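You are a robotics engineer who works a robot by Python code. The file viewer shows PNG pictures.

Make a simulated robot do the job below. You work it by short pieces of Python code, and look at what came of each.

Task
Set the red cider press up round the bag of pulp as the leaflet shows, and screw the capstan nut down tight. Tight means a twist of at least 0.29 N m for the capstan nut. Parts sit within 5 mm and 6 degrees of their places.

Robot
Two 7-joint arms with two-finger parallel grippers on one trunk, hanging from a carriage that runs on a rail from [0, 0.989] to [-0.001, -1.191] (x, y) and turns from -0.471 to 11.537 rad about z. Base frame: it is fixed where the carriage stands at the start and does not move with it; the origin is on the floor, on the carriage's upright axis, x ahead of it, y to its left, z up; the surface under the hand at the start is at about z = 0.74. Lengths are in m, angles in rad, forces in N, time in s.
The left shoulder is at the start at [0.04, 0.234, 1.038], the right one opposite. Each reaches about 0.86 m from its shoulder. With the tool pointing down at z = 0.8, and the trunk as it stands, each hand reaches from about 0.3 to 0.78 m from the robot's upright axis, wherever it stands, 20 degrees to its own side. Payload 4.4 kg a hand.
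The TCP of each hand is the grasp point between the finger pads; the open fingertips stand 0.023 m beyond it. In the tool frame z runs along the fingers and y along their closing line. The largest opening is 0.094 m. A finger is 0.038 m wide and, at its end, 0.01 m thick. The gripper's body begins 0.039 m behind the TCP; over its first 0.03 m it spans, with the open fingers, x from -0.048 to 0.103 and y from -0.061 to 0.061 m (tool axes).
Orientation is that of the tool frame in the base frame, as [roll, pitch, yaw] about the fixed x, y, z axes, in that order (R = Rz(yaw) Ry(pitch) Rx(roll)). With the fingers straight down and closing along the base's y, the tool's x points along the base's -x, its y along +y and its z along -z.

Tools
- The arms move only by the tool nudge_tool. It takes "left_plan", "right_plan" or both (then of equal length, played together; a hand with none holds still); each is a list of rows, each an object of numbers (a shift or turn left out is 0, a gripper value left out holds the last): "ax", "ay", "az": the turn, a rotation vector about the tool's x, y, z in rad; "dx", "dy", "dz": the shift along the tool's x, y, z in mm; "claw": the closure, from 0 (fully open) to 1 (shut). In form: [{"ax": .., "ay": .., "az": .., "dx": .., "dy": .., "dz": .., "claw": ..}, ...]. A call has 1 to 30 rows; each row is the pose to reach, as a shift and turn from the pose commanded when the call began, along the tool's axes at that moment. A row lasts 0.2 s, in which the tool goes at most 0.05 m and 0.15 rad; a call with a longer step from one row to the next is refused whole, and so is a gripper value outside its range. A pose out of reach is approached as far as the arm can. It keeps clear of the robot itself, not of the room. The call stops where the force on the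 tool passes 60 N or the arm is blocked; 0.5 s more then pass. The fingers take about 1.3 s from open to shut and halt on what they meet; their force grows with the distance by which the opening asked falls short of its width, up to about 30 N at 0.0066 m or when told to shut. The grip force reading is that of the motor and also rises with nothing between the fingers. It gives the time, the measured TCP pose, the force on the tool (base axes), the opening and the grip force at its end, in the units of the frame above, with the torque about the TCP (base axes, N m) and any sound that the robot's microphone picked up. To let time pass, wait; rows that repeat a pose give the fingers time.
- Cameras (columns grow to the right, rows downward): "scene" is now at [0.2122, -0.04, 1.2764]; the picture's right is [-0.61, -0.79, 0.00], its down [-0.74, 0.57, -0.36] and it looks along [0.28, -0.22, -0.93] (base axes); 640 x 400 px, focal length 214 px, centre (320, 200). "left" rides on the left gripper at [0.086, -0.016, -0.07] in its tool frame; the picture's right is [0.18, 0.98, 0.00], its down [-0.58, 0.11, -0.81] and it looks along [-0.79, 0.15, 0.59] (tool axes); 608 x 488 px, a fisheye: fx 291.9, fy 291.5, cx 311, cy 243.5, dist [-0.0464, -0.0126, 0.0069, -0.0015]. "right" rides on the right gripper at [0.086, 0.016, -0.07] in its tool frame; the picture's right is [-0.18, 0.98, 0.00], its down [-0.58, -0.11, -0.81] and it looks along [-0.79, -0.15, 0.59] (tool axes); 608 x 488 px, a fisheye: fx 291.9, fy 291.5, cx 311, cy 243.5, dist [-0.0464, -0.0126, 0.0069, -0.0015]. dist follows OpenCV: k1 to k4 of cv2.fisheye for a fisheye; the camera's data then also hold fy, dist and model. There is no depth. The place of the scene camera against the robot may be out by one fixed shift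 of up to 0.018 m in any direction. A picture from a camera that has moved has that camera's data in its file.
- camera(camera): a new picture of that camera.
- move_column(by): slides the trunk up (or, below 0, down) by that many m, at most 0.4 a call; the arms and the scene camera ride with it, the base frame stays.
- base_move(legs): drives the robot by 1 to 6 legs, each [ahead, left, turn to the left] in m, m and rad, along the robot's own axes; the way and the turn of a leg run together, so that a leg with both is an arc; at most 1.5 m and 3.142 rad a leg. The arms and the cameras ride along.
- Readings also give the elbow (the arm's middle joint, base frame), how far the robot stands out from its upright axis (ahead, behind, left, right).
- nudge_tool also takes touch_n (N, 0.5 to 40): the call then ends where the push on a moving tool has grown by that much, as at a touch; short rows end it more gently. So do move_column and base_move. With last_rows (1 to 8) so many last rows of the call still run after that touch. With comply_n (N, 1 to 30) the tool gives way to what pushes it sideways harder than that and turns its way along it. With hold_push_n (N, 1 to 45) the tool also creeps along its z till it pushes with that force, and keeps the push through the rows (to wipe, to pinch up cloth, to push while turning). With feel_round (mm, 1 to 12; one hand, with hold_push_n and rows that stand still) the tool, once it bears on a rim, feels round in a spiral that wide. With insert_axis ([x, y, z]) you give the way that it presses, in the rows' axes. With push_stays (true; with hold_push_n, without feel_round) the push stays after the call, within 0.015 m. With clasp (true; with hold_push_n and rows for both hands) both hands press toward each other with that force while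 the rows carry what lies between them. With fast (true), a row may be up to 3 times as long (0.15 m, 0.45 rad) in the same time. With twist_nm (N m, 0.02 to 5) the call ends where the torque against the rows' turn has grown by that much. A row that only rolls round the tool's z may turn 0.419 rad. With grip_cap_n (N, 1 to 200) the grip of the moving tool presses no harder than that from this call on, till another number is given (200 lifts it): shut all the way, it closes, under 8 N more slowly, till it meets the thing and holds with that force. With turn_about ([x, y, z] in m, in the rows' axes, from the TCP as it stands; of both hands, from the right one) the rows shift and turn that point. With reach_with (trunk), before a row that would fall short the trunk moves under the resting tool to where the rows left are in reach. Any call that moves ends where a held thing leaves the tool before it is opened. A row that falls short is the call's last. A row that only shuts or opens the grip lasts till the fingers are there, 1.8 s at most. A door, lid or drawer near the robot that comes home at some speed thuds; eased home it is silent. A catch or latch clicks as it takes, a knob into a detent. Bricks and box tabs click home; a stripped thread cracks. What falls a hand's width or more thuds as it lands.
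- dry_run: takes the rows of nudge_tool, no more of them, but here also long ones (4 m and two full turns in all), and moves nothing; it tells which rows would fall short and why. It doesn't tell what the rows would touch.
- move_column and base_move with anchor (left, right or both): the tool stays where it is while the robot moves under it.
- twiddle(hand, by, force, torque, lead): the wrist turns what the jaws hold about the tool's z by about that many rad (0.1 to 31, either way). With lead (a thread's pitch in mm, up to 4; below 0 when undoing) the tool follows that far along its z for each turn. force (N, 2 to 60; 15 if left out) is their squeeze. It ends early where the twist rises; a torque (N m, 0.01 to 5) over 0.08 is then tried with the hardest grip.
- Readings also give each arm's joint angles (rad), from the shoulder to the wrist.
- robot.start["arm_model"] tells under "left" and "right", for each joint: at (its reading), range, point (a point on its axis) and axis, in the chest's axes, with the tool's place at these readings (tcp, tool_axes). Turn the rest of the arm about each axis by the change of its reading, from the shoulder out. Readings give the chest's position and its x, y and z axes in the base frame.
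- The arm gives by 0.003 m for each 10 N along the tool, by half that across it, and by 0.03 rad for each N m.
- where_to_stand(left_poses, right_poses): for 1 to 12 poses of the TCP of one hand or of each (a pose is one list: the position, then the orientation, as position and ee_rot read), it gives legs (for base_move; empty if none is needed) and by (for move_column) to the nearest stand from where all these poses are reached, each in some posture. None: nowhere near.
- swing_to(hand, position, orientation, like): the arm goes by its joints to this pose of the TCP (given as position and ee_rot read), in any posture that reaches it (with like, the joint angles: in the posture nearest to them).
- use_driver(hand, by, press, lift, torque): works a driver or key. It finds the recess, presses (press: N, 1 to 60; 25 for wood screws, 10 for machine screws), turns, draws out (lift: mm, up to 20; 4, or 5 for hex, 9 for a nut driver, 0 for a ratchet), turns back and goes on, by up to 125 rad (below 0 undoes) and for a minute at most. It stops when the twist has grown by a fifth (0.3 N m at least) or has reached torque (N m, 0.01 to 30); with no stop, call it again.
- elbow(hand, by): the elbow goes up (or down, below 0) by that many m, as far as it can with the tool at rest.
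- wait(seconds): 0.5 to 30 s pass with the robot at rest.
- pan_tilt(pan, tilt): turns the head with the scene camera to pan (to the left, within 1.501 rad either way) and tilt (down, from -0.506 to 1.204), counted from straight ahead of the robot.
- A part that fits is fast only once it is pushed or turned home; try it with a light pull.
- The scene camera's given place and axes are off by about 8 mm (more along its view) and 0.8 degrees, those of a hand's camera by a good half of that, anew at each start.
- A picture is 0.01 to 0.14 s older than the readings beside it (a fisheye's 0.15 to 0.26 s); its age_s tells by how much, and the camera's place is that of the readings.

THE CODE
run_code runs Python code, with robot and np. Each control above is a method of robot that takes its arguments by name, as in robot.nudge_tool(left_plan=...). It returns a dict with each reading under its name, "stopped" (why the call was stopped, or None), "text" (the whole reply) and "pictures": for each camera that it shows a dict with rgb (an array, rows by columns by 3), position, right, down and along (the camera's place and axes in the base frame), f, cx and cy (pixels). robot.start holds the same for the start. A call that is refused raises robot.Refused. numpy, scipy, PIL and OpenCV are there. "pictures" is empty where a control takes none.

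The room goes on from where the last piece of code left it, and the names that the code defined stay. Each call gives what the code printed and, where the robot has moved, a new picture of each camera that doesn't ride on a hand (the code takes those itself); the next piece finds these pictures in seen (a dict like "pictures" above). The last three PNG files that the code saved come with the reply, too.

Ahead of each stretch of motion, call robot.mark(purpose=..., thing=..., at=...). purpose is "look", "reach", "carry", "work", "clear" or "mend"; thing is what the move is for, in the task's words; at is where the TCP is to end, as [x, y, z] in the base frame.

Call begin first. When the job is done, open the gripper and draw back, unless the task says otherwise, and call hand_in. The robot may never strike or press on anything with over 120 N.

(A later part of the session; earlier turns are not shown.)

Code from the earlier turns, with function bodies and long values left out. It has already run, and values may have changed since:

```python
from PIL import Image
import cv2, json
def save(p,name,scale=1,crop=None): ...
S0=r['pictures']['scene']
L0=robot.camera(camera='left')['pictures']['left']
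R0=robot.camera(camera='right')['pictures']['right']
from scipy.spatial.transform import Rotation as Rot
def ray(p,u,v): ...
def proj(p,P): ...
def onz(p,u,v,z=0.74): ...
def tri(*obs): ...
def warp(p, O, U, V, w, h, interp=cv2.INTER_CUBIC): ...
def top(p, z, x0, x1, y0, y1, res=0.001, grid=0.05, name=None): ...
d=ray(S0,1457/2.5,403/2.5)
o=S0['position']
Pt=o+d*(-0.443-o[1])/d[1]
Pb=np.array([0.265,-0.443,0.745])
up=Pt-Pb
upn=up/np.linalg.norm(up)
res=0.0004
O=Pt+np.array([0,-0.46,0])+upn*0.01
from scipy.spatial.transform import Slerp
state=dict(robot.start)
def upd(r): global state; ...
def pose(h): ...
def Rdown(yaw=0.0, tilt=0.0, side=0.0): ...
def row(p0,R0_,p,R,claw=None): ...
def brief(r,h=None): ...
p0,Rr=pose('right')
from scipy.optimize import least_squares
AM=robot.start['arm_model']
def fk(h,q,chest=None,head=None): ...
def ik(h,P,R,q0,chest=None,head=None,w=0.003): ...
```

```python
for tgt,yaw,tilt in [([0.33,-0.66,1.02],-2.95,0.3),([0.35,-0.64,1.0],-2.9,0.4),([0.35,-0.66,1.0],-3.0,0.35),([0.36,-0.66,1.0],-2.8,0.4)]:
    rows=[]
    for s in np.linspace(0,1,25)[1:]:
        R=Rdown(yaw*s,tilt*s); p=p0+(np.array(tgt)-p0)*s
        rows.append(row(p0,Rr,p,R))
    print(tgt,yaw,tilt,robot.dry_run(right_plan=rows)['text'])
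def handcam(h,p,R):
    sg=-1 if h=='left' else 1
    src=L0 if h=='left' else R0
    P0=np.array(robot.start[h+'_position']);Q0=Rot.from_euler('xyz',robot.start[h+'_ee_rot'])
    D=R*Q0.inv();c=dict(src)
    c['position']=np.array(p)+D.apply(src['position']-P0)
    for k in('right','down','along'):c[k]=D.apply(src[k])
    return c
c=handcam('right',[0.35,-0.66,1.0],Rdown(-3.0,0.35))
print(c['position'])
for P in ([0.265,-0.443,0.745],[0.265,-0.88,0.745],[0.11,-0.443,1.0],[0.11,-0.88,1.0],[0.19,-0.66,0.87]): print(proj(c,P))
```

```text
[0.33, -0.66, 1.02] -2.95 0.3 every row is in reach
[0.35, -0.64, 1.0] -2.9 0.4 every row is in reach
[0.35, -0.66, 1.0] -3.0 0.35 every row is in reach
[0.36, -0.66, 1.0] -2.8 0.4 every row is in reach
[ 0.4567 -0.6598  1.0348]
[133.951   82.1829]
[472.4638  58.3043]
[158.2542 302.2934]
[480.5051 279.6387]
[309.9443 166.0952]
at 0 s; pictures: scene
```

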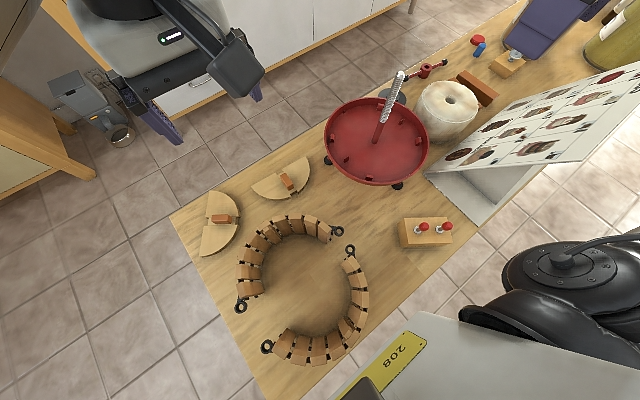

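```python
from scipy.interpolate import PchipInterpolator
def mkpath(start,wps,v=0.04,w=0.14,smooth=0.12):
    # returns function s in[0,1]->(p,R), and nominal number of rows
    Ps=[np.array(start[0],float)]+[np.array(x[0],float) for x in wps];Rs=[start[1]]+[x[1] for x in wps]
    c=[max(np.linalg.norm(Ps[i+1]-Ps[i])/v,(Rs[i].inv()*Rs[i+1]).magnitude()/w,0.05) for i in range(len(wps))]
    T=np.r_[0,np.cumsum(c)];N=T[-1];T=T/N
    Ps=np.array(Ps)
    f=PchipInterpolator(T,Ps) if len(Ps)>2 else (lambda s:Ps[0]+(Ps[1]-Ps[0])*s)
    sl=Slerp(T,Rot.concatenate(Rs))
    return (lambda s:(f(s),sl(min(max(s,0),1)))),N,T
def prof(n,a=None):
    k=np.arange(n)+0.5;a=a or min(2.5,n/2)
    sp=np.minimum(1,np.minimum(k+0.3,n-k+0.3)/a);return np.cumsum(sp)/sp.sum()
def steps_ok(rows,lim=(49,0.148)):
    pp=np.zeros(3);Rp=Rot.identity()
    for r in rows:
        p=np.array([r['dx'],r['dy'],r['dz']]);R=Rot.from_rotvec([r['ax'],r['ay'],r['az']])
        dr=(Rp.inv()*R).as_rotvec()
        if np.linalg.norm(p-pp)>lim[0] or np.linalg.norm(dr)>lim[1]: return False
        pp,Rp=p,R
    return True
claws={'left':0.0,'right':0.0}
def plan(v=0.04,w=0.14,claw=None,clawspan=(0,0.8),n=None,**hands):
    P={h:mkpath(pose(h),wps,v,w) for h,wps in hands.items()}
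    n=n or max(2,int(np.ceil(max(x[1] for x in P.values())+1)))
    while True:
        S=prof(n);out={}
        for h in P:
            p0,R0_=pose(h);rows=[];prev=np.zeros(3)
            for i,s in enumerate(S):
                cl=None
                if claw and h in claw:
                    u=np.clip(((i+1)/n-clawspan[0])/(clawspan[1]-clawspan[0]),0,1);cl=claws[h]+(claw[h]-claws[h])*u
                rows.append(row(p0,R0_,*P[h][0](s),cl))
            out[h+'_plan']=rows
        if all(steps_ok(x) for x in out.values()): return out
        n+=1
def rebase(rows,k):
    b=rows[k-1];pb=np.array([b['dx'],b['dy'],b['dz']])/1000;Rb=Rot.from_rotvec([b['ax'],b['ay'],b['az']])
    return [row(pb,Rb,np.array([r['dx'],r['dy'],r['dz']])/1000,Rot.from_rotvec([r['ax'],r['ay'],r['az']]),r.get('claw')) for r in rows[k:]]
def run(pl,show=True,**kw):
    pl=dict(pl)
    while True:
        n=len(next(iter(pl.values())));k=n if n<=30 else min(30,(n+1)//2)
        r=upd(robot.nudge_tool(**{h:x[:k] for h,x in pl.items()},**kw))
        for h,x in pl.items():
            if 'claw' in x[k-1]: claws[h[:-5]]=x[k-1]['claw']
        if k==n or r['stopped']: break
        pl={h:rebase(x,k) for h,x in pl.items()}
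    if show: brief(r,None if len(pl)>1 else list(pl)[0][:-5])
    return r
def dry(pl):
    n=len(next(iter(pl.values())));idx=np.unique(np.linspace(0,n-1,min(n,30)).round().astype(int))
    t=robot.dry_run(**{h:[x[i] for i in idx] for h,x in pl.items()})['text'];print(n,'rows:',t);return t.startswith('every row')
def cam(c): return robot.camera(camera=c)['pictures'][c]
pl=plan(right=[([0.305,-0.55,1.08],Rdown(-1.5,0.2)),([0.335,-0.66,1.0],Rdown(-3.0,0.45))])
if not dry(pl):
    pl=plan(right=[([0.31,-0.55,1.08],Rdown(-1.5,0.2)),([0.35,-0.66,1.0],Rdown(-2.95,0.4))])
if dry(pl):
    robot.mark(purpose='look',thing='leaflet',at=[0.335,-0.66,1.0])
    run(pl)
    R1=cam('right');Image.fromarray(R1['rgb'][::-1,::-1]).resize((1216,976),Image.LANCZOS).save('r.png')
    Image.fromarray(warp(R1,O,[0,0.0003,0],-upn*0.0003,1600,1070)).save('b.png')
```

```text
23 rows: every row is in reach
23 rows: every row is in reach
t 5.1 stopped: None
  right [0.3348, -0.6621, 0.9995] [3.139, 0.448, 0.136] F [0.2, 0.3, 0.0] T [-0.02, -0.01, 0.0] gap 0.0941 gf 0.0 
     q [-0.255, 2.3, -0.389, 1.461, 2.238, -1.522, 2.681] elb [0.1305, -0.5202, 1.2612]
  >> right joints allow a turn about the tool's z of: [0.524, -5.76]
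at 5 s; pictures: scene, r.png, b.png
```

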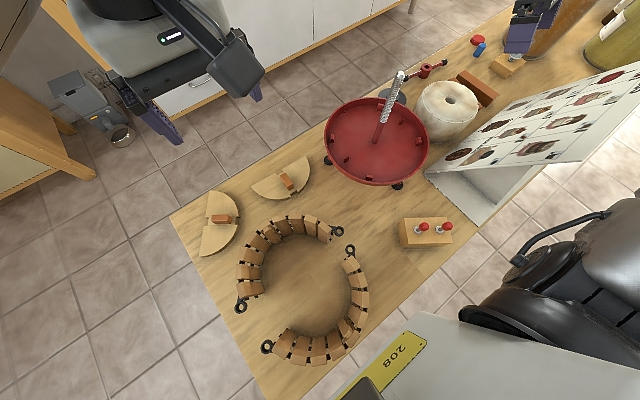

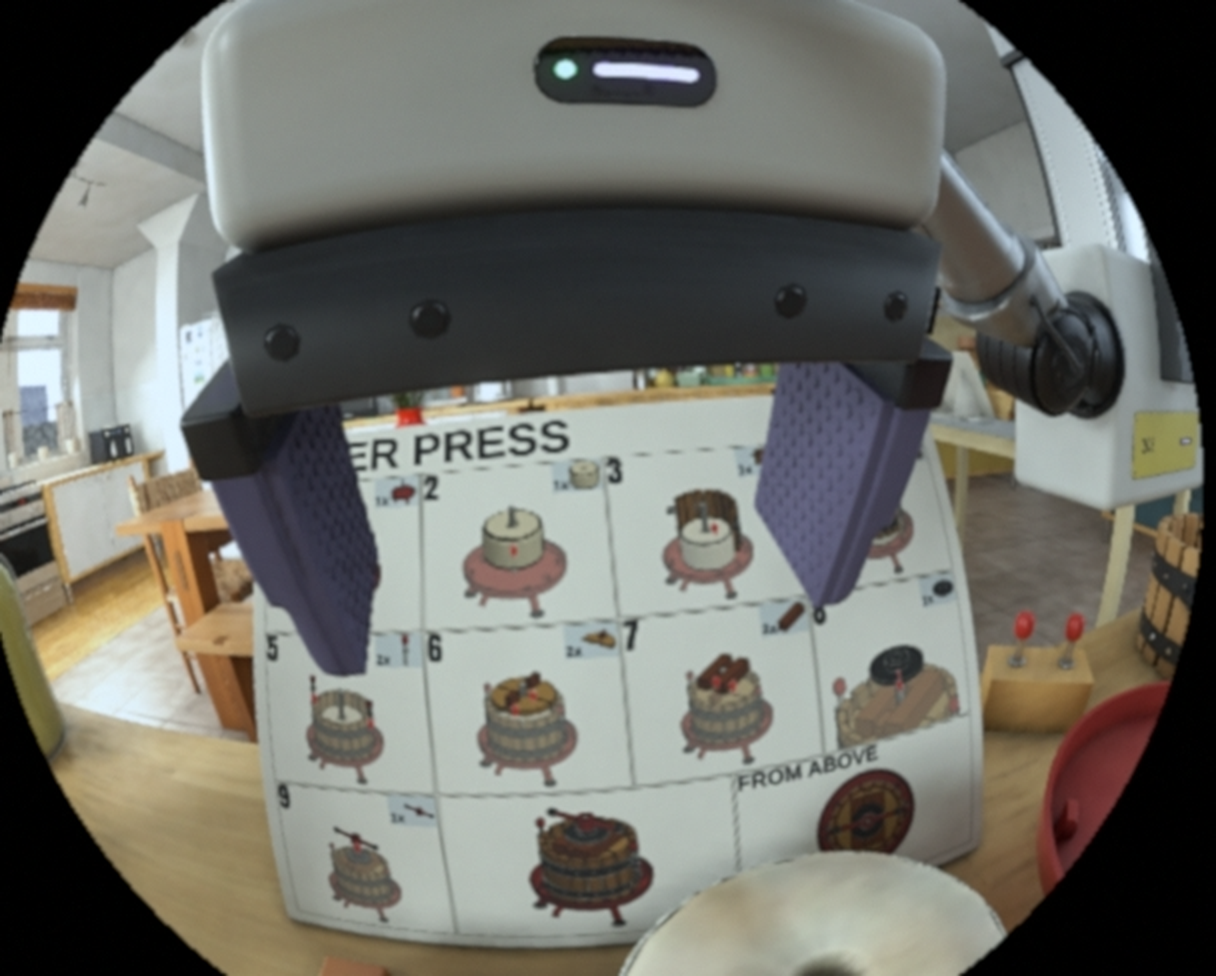

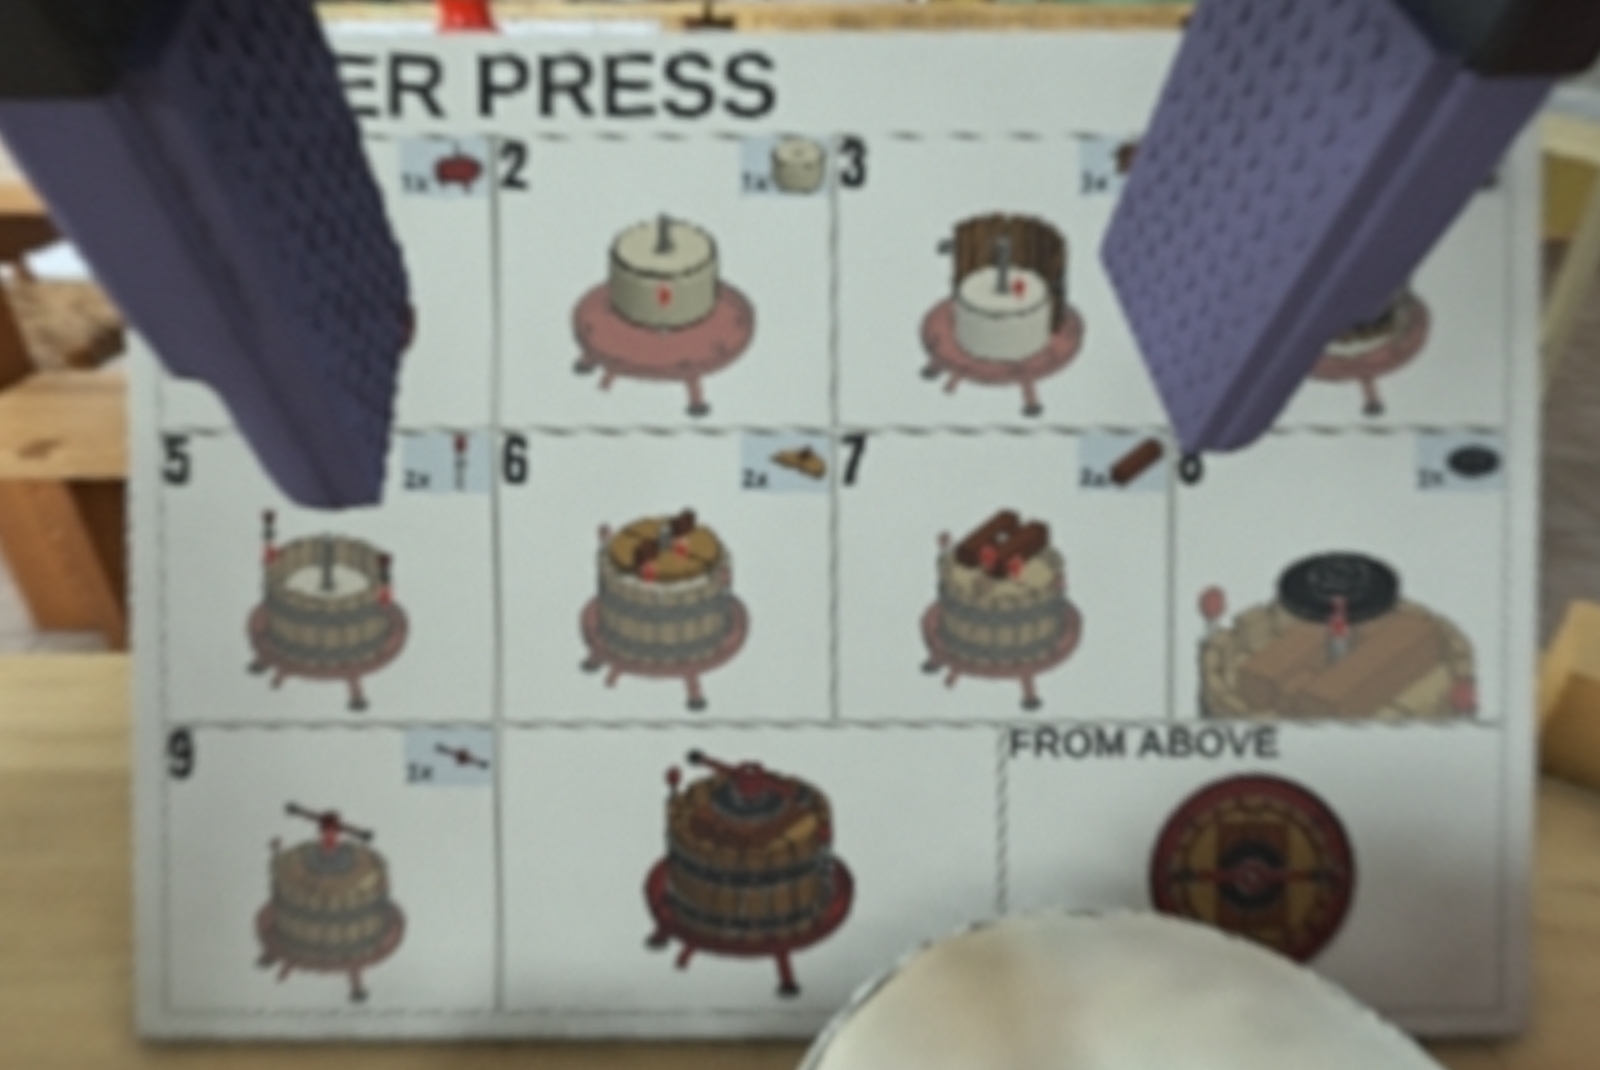

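```python
def camavg(c,n=6):
    ps=[cam(c) for _ in range(n)];p=dict(ps[-1]);p['rgb']=np.mean([x['rgb'].astype(np.float32) for x in ps],0).round().astype(np.uint8);return p
def sharp(p,sig=1.1,it=15):
    im=p['rgb'].astype(np.float32)+1;e=im.copy()
    for _ in range(it):
        e*=cv2.GaussianBlur(im/np.maximum(cv2.GaussianBlur(e,(0,0),sig),1e-3),(0,0),sig)
    q=dict(p);q['rgb']=np.clip(e-1,0,255).astype(np.uint8);return q
R1=camavg('right',10);R1s=sharp(R1,1.0,25)
def panel(p,i0,j0,i1,j1,k=3,gam=0.7):
    r=0.0003
    im=warp(p,O+np.array([0,r*i0,0])-upn*r*j0,[0,r/k,0],-upn*r/k,int((i1-i0)*k),int((j1-j0)*k),cv2.INTER_LANCZOS4)
    return (255*(im/255.)**gam).astype(np.uint8)
Image.fromarray(panel(R1s,520,720,1400,1020,1.9)).save('a.png')
Image.fromarray(np.vstack([panel(R1s,520,180,1150,430,2.5),panel(R1s,200,470,830,720,2.5)])).save('b.png')
Image.fromarray(panel(R1s,850,430,1520,720,2.4)).save('c.png')
```

```text
at 5 s; pictures: a.png, b.png, c.png
```

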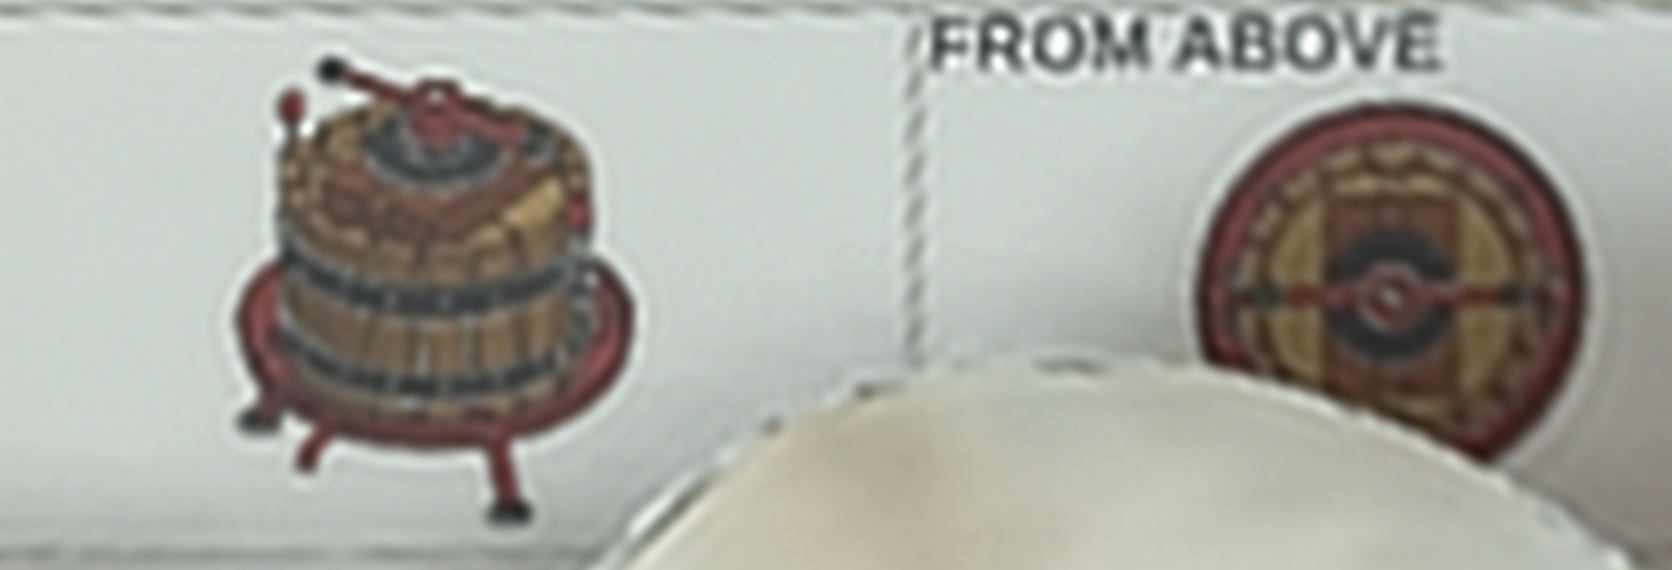

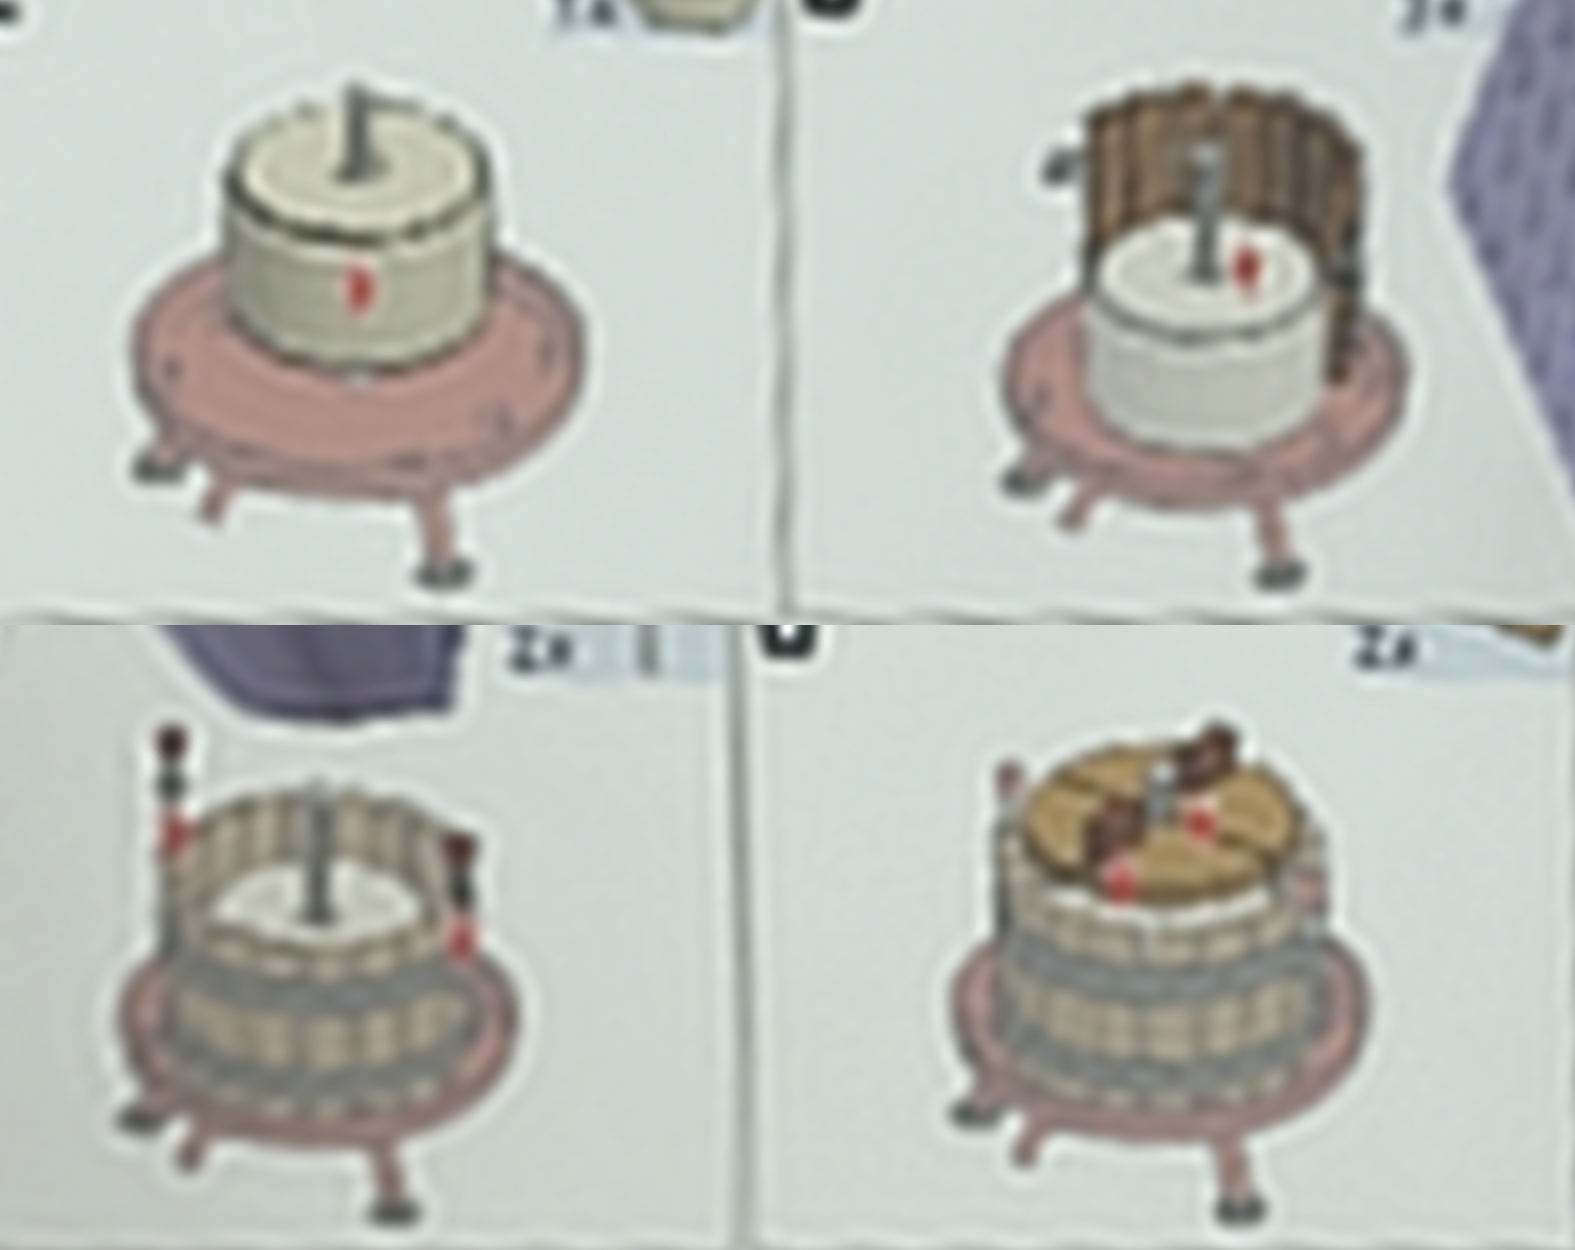

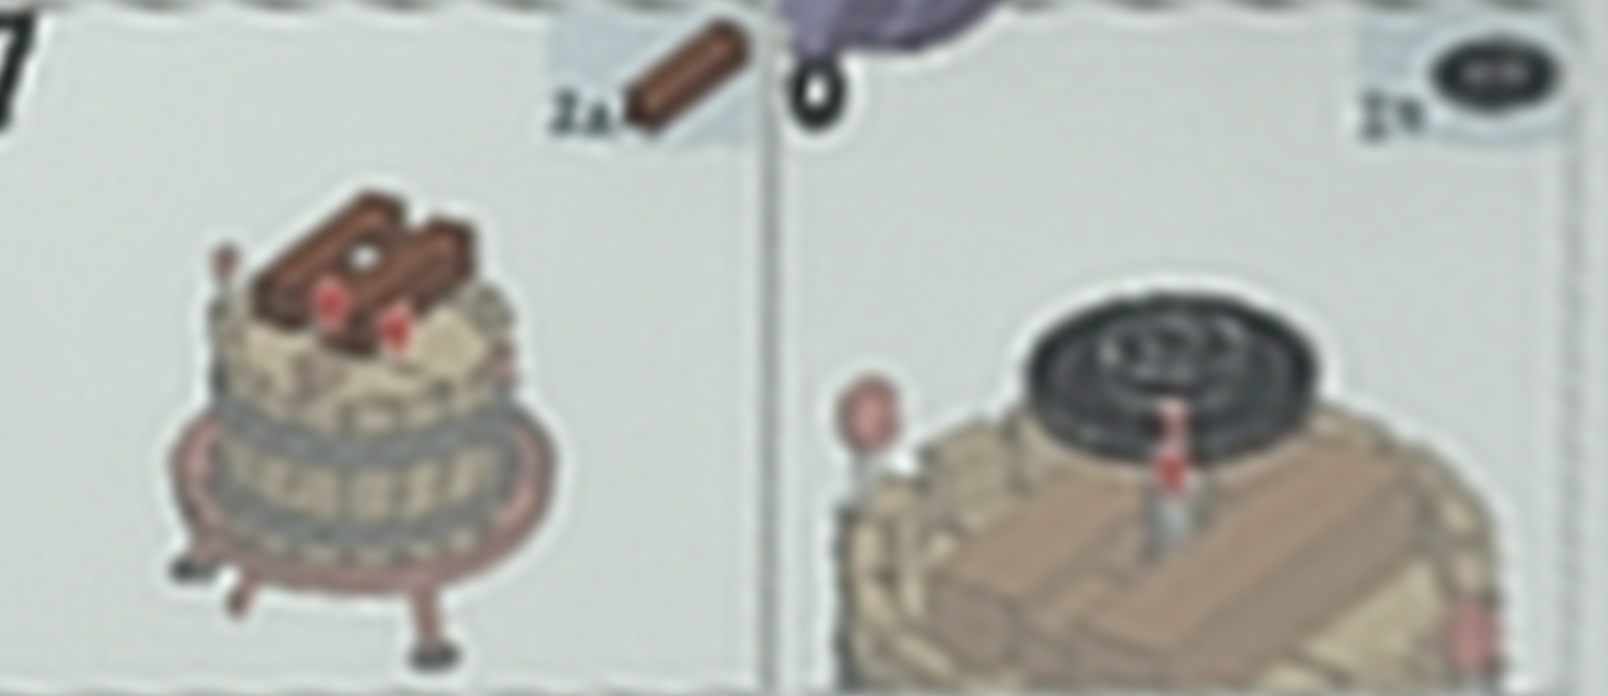

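```python
S0=camavg('scene',8)
print('trunk',tri((S0,1055/2.5,778/2.5),(R1,607.5-1112/2,487.5-505/2)))
def zoom(p,box,k,name=None,marks=None,grid=10):
    x0,y0,x1,y1=box
    M=np.array([[1/k,0,x0],[0,1/k,y0]],float)
    im=cv2.warpAffine(p['rgb'],M,(int((x1-x0)*k),int((y1-y0)*k)),flags=cv2.INTER_LANCZOS4|cv2.WARP_INVERSE_MAP)
    for x in range(int(np.ceil(x0/grid)*grid),int(x1),grid):
        cv2.line(im,(int((x-x0)*k),0),(int((x-x0)*k),8),(255,255,0),1);cv2.putText(im,str(x),(int((x-x0)*k)+2,18),0,0.4,(255,255,0),1)
    for y in range(int(np.ceil(y0/grid)*grid),int(y1),grid):
        cv2.line(im,(0,int((y-y0)*k)),(8,int((y-y0)*k)),(255,255,0),1);cv2.putText(im,str(y),(10,int((y-y0)*k)+4),0,0.4,(255,255,0),1)
    cols=[(0,255,0),(0,255,255),(255,0,255),(255,255,0),(0,128,255),(255,255,255)]
    for i,P in enumerate(marks or []):
        uv=(proj(p,np.atleast_2d(P))-[x0,y0])*k
        for u,v in uv:
            if abs(u)<1e4 and abs(v)<1e4: cv2.circle(im,(int(round(u)),int(round(v))),1 if len(uv)>8 else 3,cols[i%6],-1)
    if name: Image.fromarray(im).save(name)
    return im
def circ(c,r,z=None,n=90,a0=0,a1=2*np.pi):
    t=np.linspace(a0,a1,n);return np.stack([c[0]+r*np.cos(t),c[1]+r*np.sin(t),np.full(n,c[2] if z is None else z)],1)
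bag=np.array([0.362,-0.589]);PC=np.array([0.398,-0.360])
mk=[circ(bag,0.073,0.84),circ(bag,0.073,0.745),circ(bag,0.0125,0.84,30),circ(PC,0.133,0.835),circ(PC,0.1,0.81)]
zoom(S0,(315,55,505,200),7,'a.png',mk);zoom(R0,(140,25,455,215),5,'b.png',mk);zoom(R1,(0,0,320,270),4,'c.png',mk)
```

```text
trunk (array([ 0.0802, -0.1427,  0.8924]), [0.0013, 0.0013])
at 5 s; pictures: a.png, b.png, c.png
```

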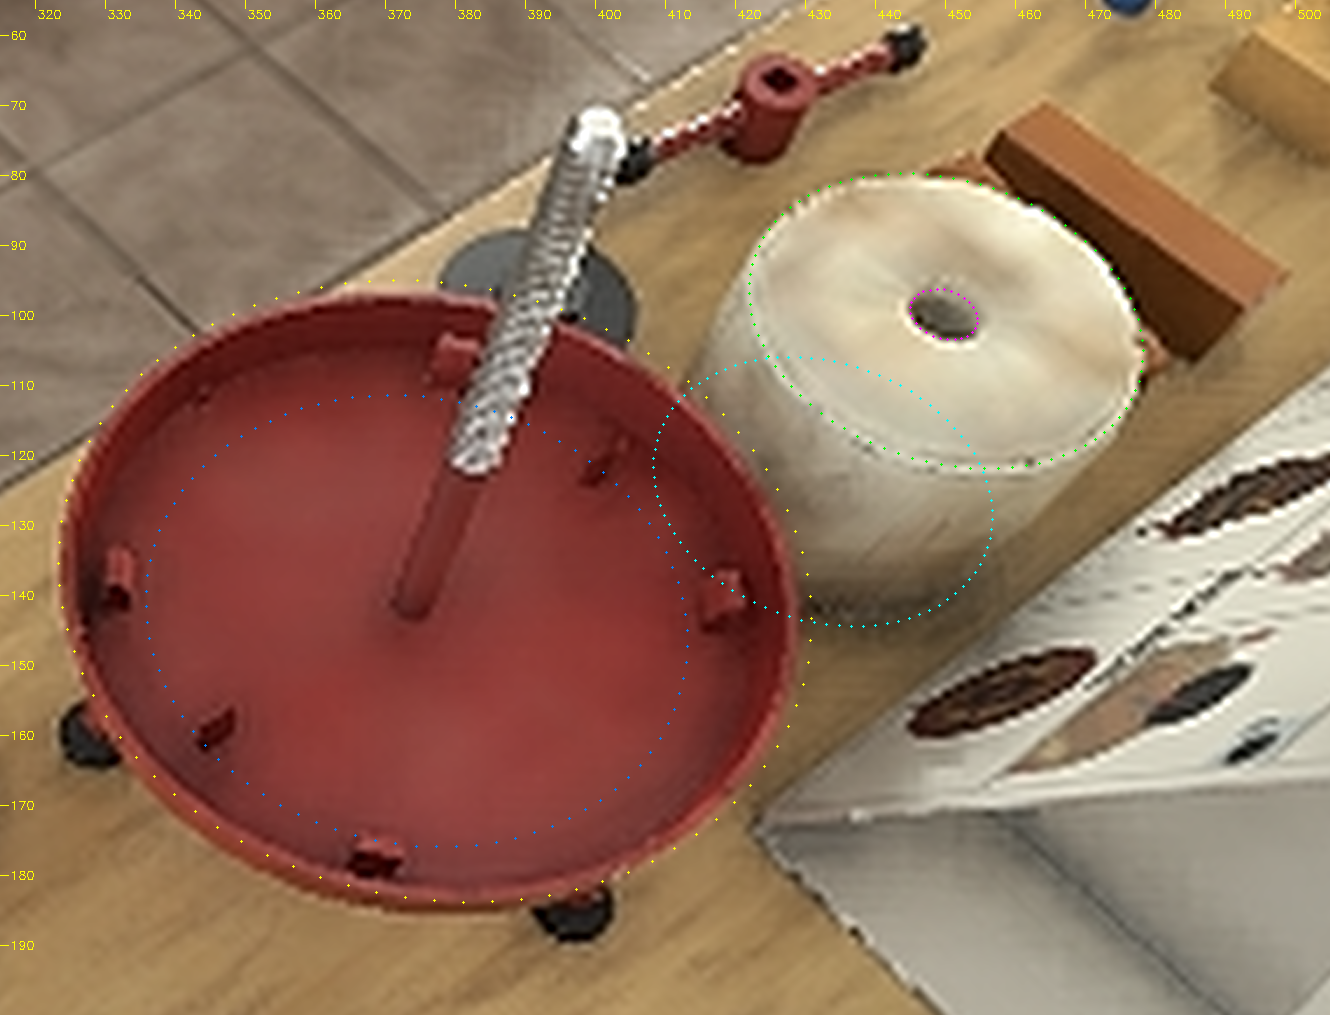

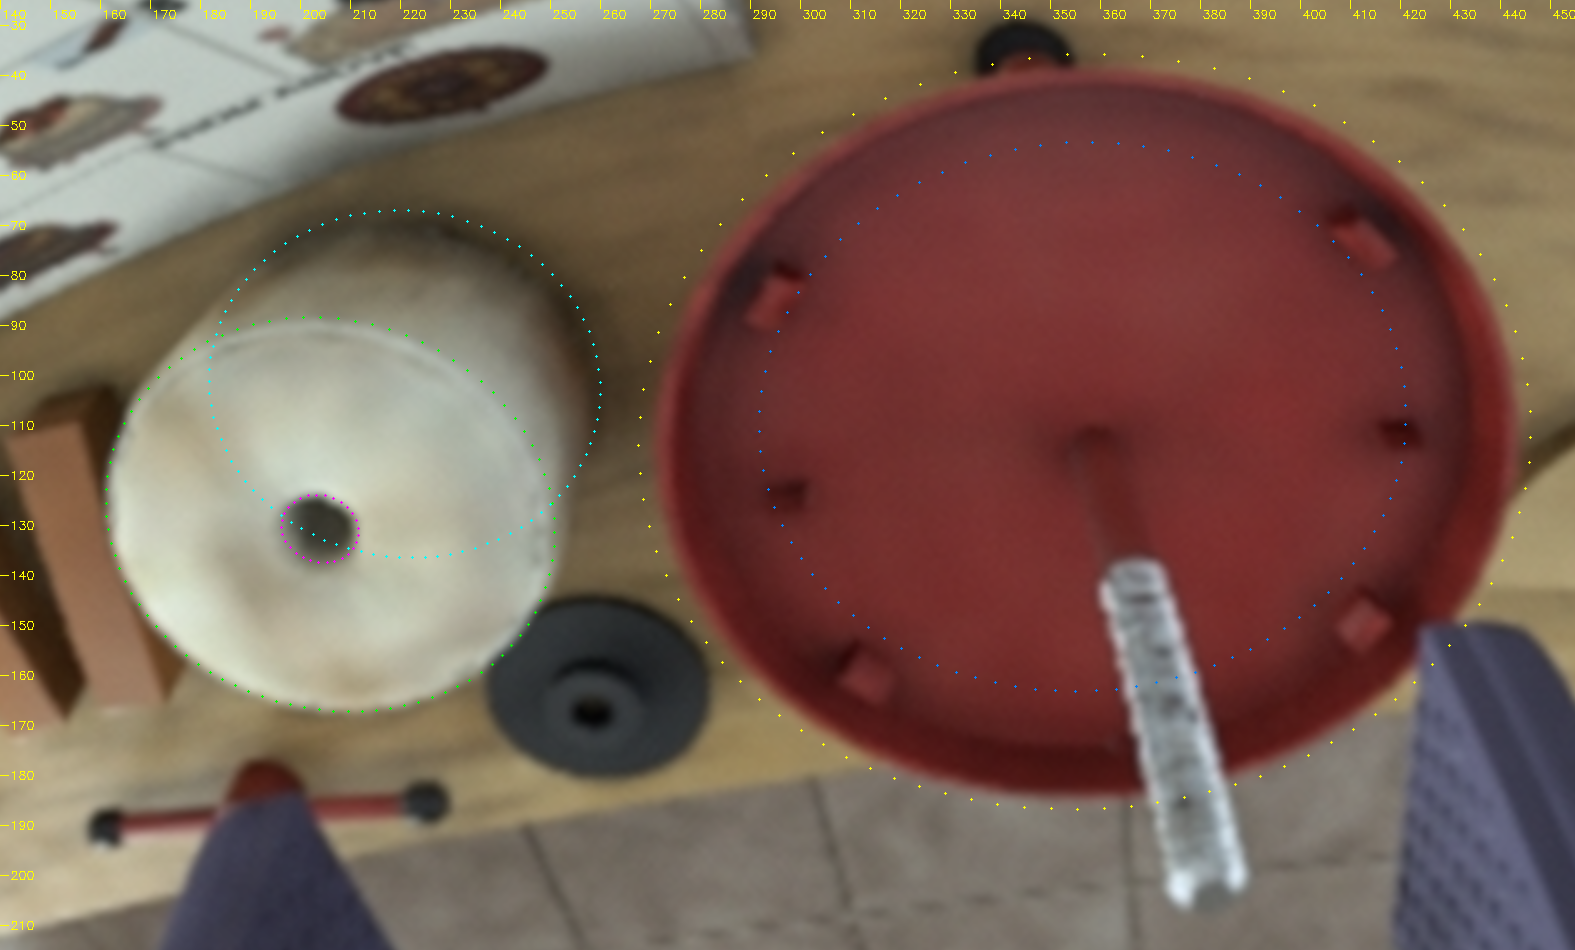

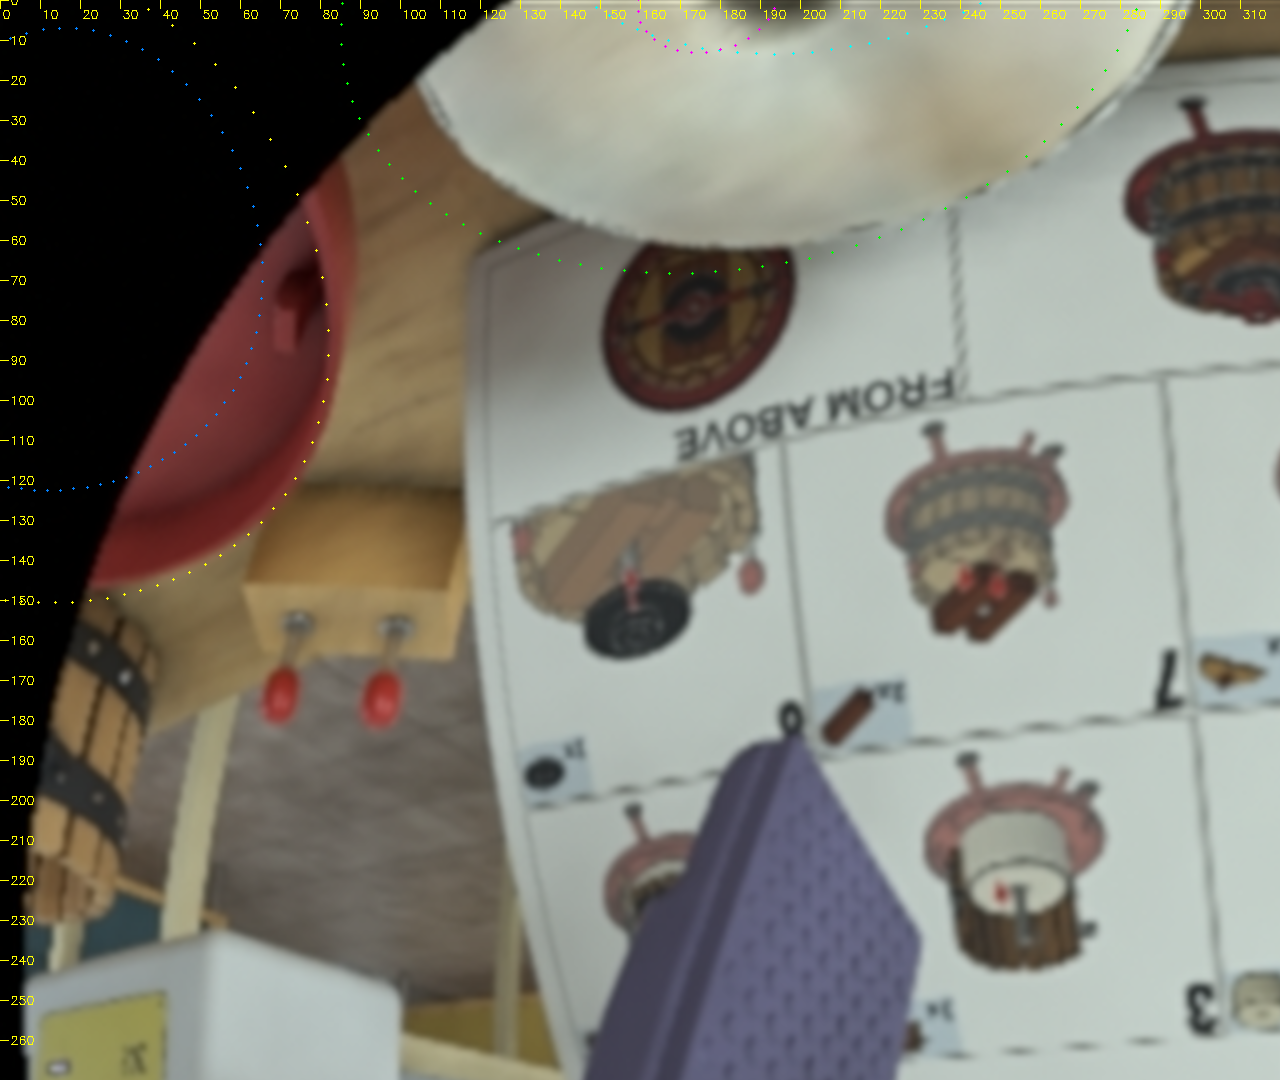

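```python
views={}
def snap(name,c,n=4):
    p=camavg(c,n);p['cam']=c
    p['chest']=np.array(state['chest position']);p['head']=state['robot x, y, heading'][2]
    if c!='scene': p['tcp'],p['R']=pose(c);p['gap']=state[c+'_finger_gap']
    views[name]=p;return p
for nm,p,c in(('S0',S0,'scene'),('L0',L0,'left'),('R0',R0,'right')):
    p['cam']=c;p['chest']=np.array(robot.start['chest position']);p['head']=0.001
    if c!='scene': p['tcp']=np.array(robot.start[c+'_position']);p['R']=Rot.from_euler('xyz',robot.start[c+'_ee_rot']);p['gap']=0.0942
    views[nm]=p
R1=snap('R1','right',6); L0=snap('L0','left',6)
pl=plan(w=0.145,right=[([0.34,-0.68,1.015],Rdown(-1.1,0.25)),([0.35,-0.70,1.02],Rdown(0.8,0.2))],left=[([0.41,-0.005,1.06],Rdown(-0.85,0.1)),([0.38,0.05,1.03],Rdown(-1.7,0.2))])
if dry(pl):
    robot.mark(purpose='reach',thing='bag of pulp',at=[0.35,-0.70,1.02])
    run(pl)
    R2=snap('R2','right');L2=snap('L2','left');save(R2,'r.png',2);save(L2,'l.png',2)
```

```text
28 rows: right hand would fall short: row 23, 24, 25, 26, 27, 28 (row 23: joint 5, 7 at its end (1 is at the shoulder); short by 0.001 m and 2.251 rad; another posture of the arm reaches the last pose; with reach_with the robot looks for a place from which the rows are in reach)
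at 5 s; pictures: scene
```

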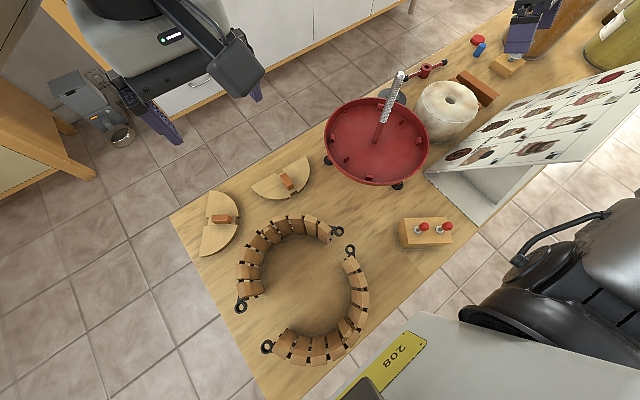

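```python
def unwrap(rows):
    prev=np.zeros(3)
    for r in rows:
        a=np.array([r['ax'],r['ay'],r['az']]);m=np.linalg.norm(a)
        if m>1e-6:
            b=a*(1-2*np.pi/m)
            if np.linalg.norm(b-prev)<np.linalg.norm(a-prev): a=b
        r['ax'],r['ay'],r['az']=map(float,a);prev=a
    return rows
for k in pl: unwrap(pl[k])
if not dry(pl):
    pl=plan(w=0.145,right=[([0.34,-0.68,1.015],Rdown(-1.5,0.3)),([0.35,-0.70,1.02],Rdown(0.0,0.2))],left=[([0.41,-0.005,1.06],Rdown(-0.85,0.1)),([0.38,0.05,1.03],Rdown(-1.7,0.2))])
if dry(pl):
    robot.mark(purpose='reach',thing='bag of pulp',at=[0.35,-0.70,1.02])
    run(pl)
    R2=snap('R2','right');L2=snap('L2','left');save(R2,'r.png',2);save(L2,'l.png',2)
```

```text
28 rows: every row is in reach
28 rows: every row is in reach
t 11.2 stopped: None
  left [0.3801, 0.0501, 1.0313] [3.139, 0.196, 1.443] F [-0.7, -1.0, 0.2] T [-0.03, -0.02, -0.02] gap 0.0942 gf 0.1 
     q [1.662, 0.503, -1.192, 2.094, 1.871, -1.695, -0.042] elb [0.3814, 0.387, 1.0768]
  right [0.3492, -0.6996, 1.021] [3.14, 0.2, -2.338] F [0.0, 0.3, 0.1] T [0.01, -0.01, 0.02] gap 0.0941 gf 0.2 
     q [0.506, 1.794, -0.361, 1.36, 1.911, -1.667, -1.066] elb [0.0311, -0.5983, 1.1142]
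  >> left joints allow a turn about the tool's z of: [2.967, -3.84]
  >> right joints allow a turn about the tool's z of: [4.538, -1.92]
at 11 s; pictures: scene, r.png, l.png
```

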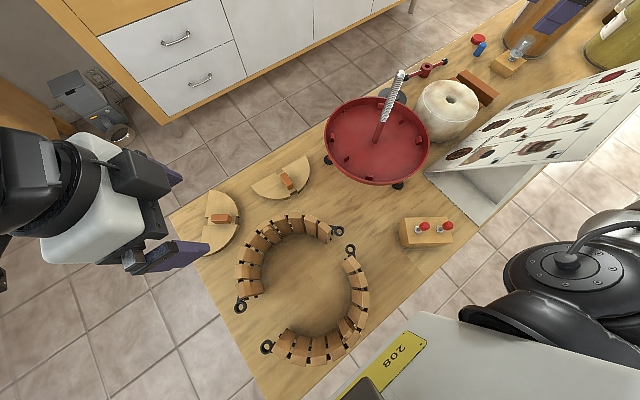

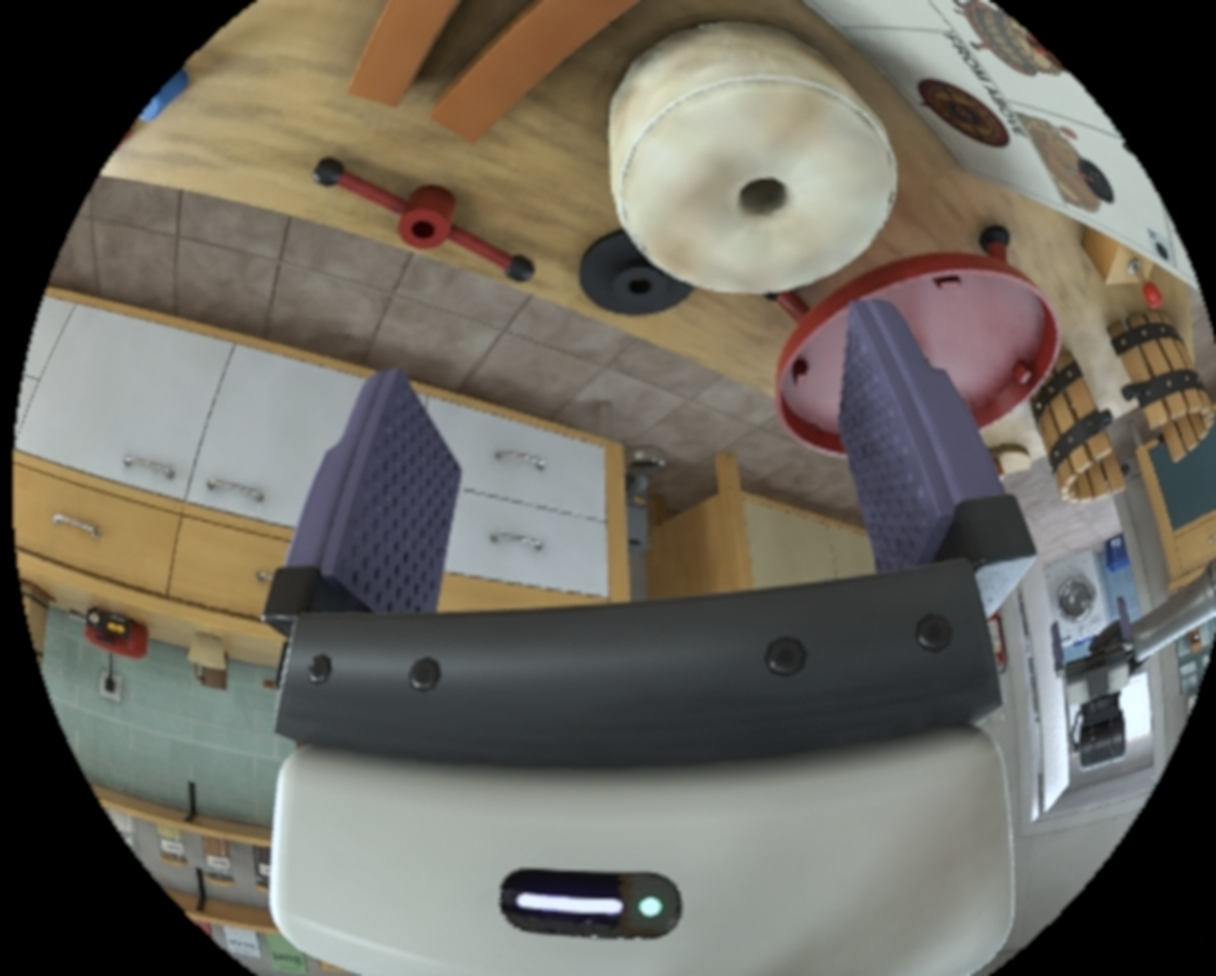

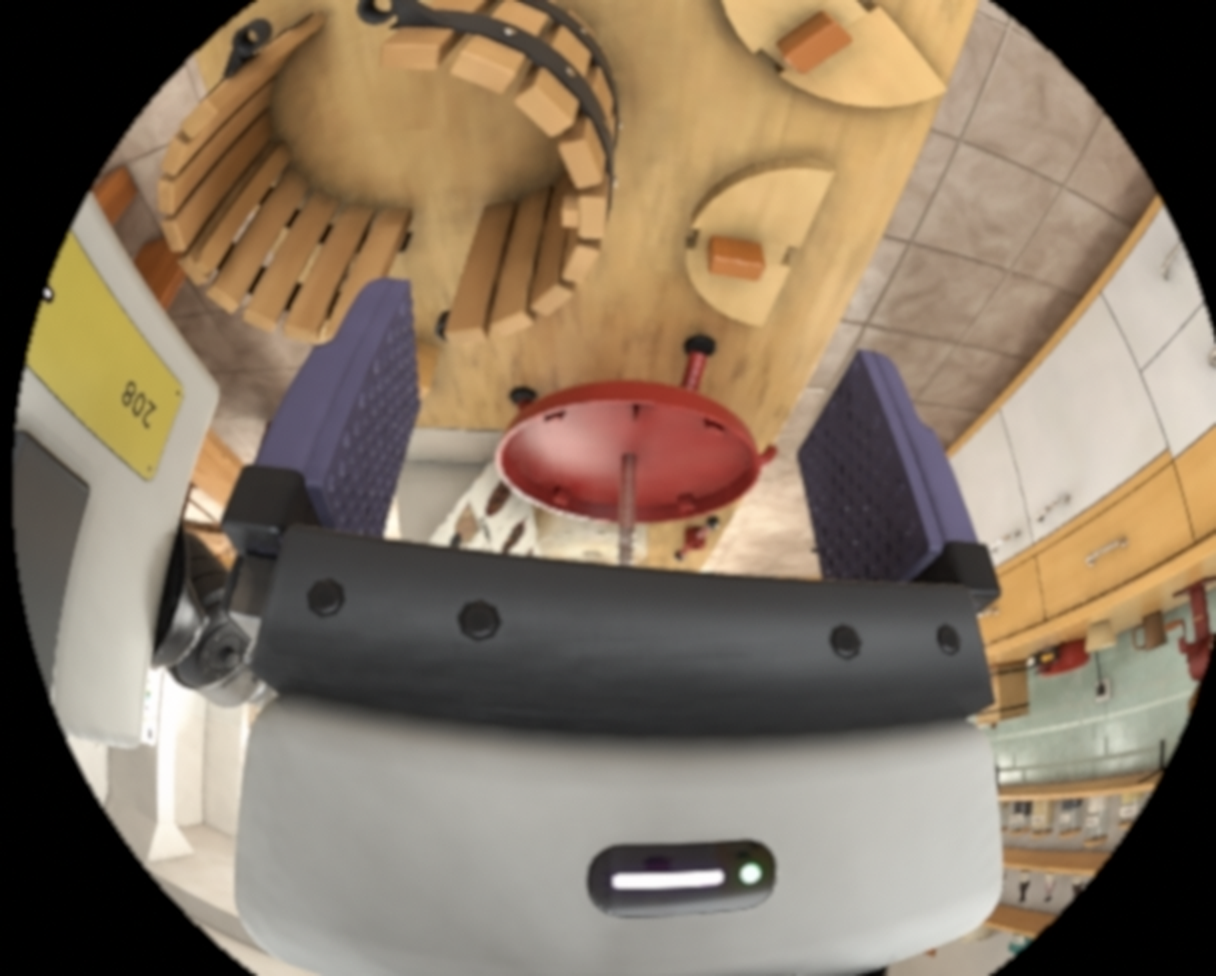

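```python
print('orange base',onz(S0,506,22),onz(R0,62,185),'green',onz(S0,584,52),onz(S0,600,68))
for z in (0.9,0.95,1.0,1.05): print(z,onz(R0,38,247,z),onz(R1,603,200,z))
Image.fromarray(np.hstack([zoom(R0,(0,120,130,300),5),zoom(R1,(500,60,608,240),5)])).save('a.png')
zoom(sharp(R2),(495,130,608,270),8,'b.png')
zoom(sharp(L2),(70,0,330,190),5,'c.png')
```

```text
orange base [ 0.5264 -1.2021  0.74  ] [ 0.3988 -1.1556  0.74  ] green [ 0.2495 -1.2808  0.74  ] [ 0.1723 -1.2469  0.74  ]
0.9 [ 0.4627 -1.2613  0.9   ] [ 0.0463 -1.407   0.9   ]
0.95 [ 0.4167 -1.1192  0.95  ] [ 0.2059 -1.1069  0.95  ]
1.0 [ 0.3708 -0.9771  1.    ] [ 0.3656 -0.8068  1.    ]
1.05 [ 0.3248 -0.8349  1.05  ] [ 0.5253 -0.5068  1.05  ]
at 11 s; pictures: a.png, b.png, c.png
```

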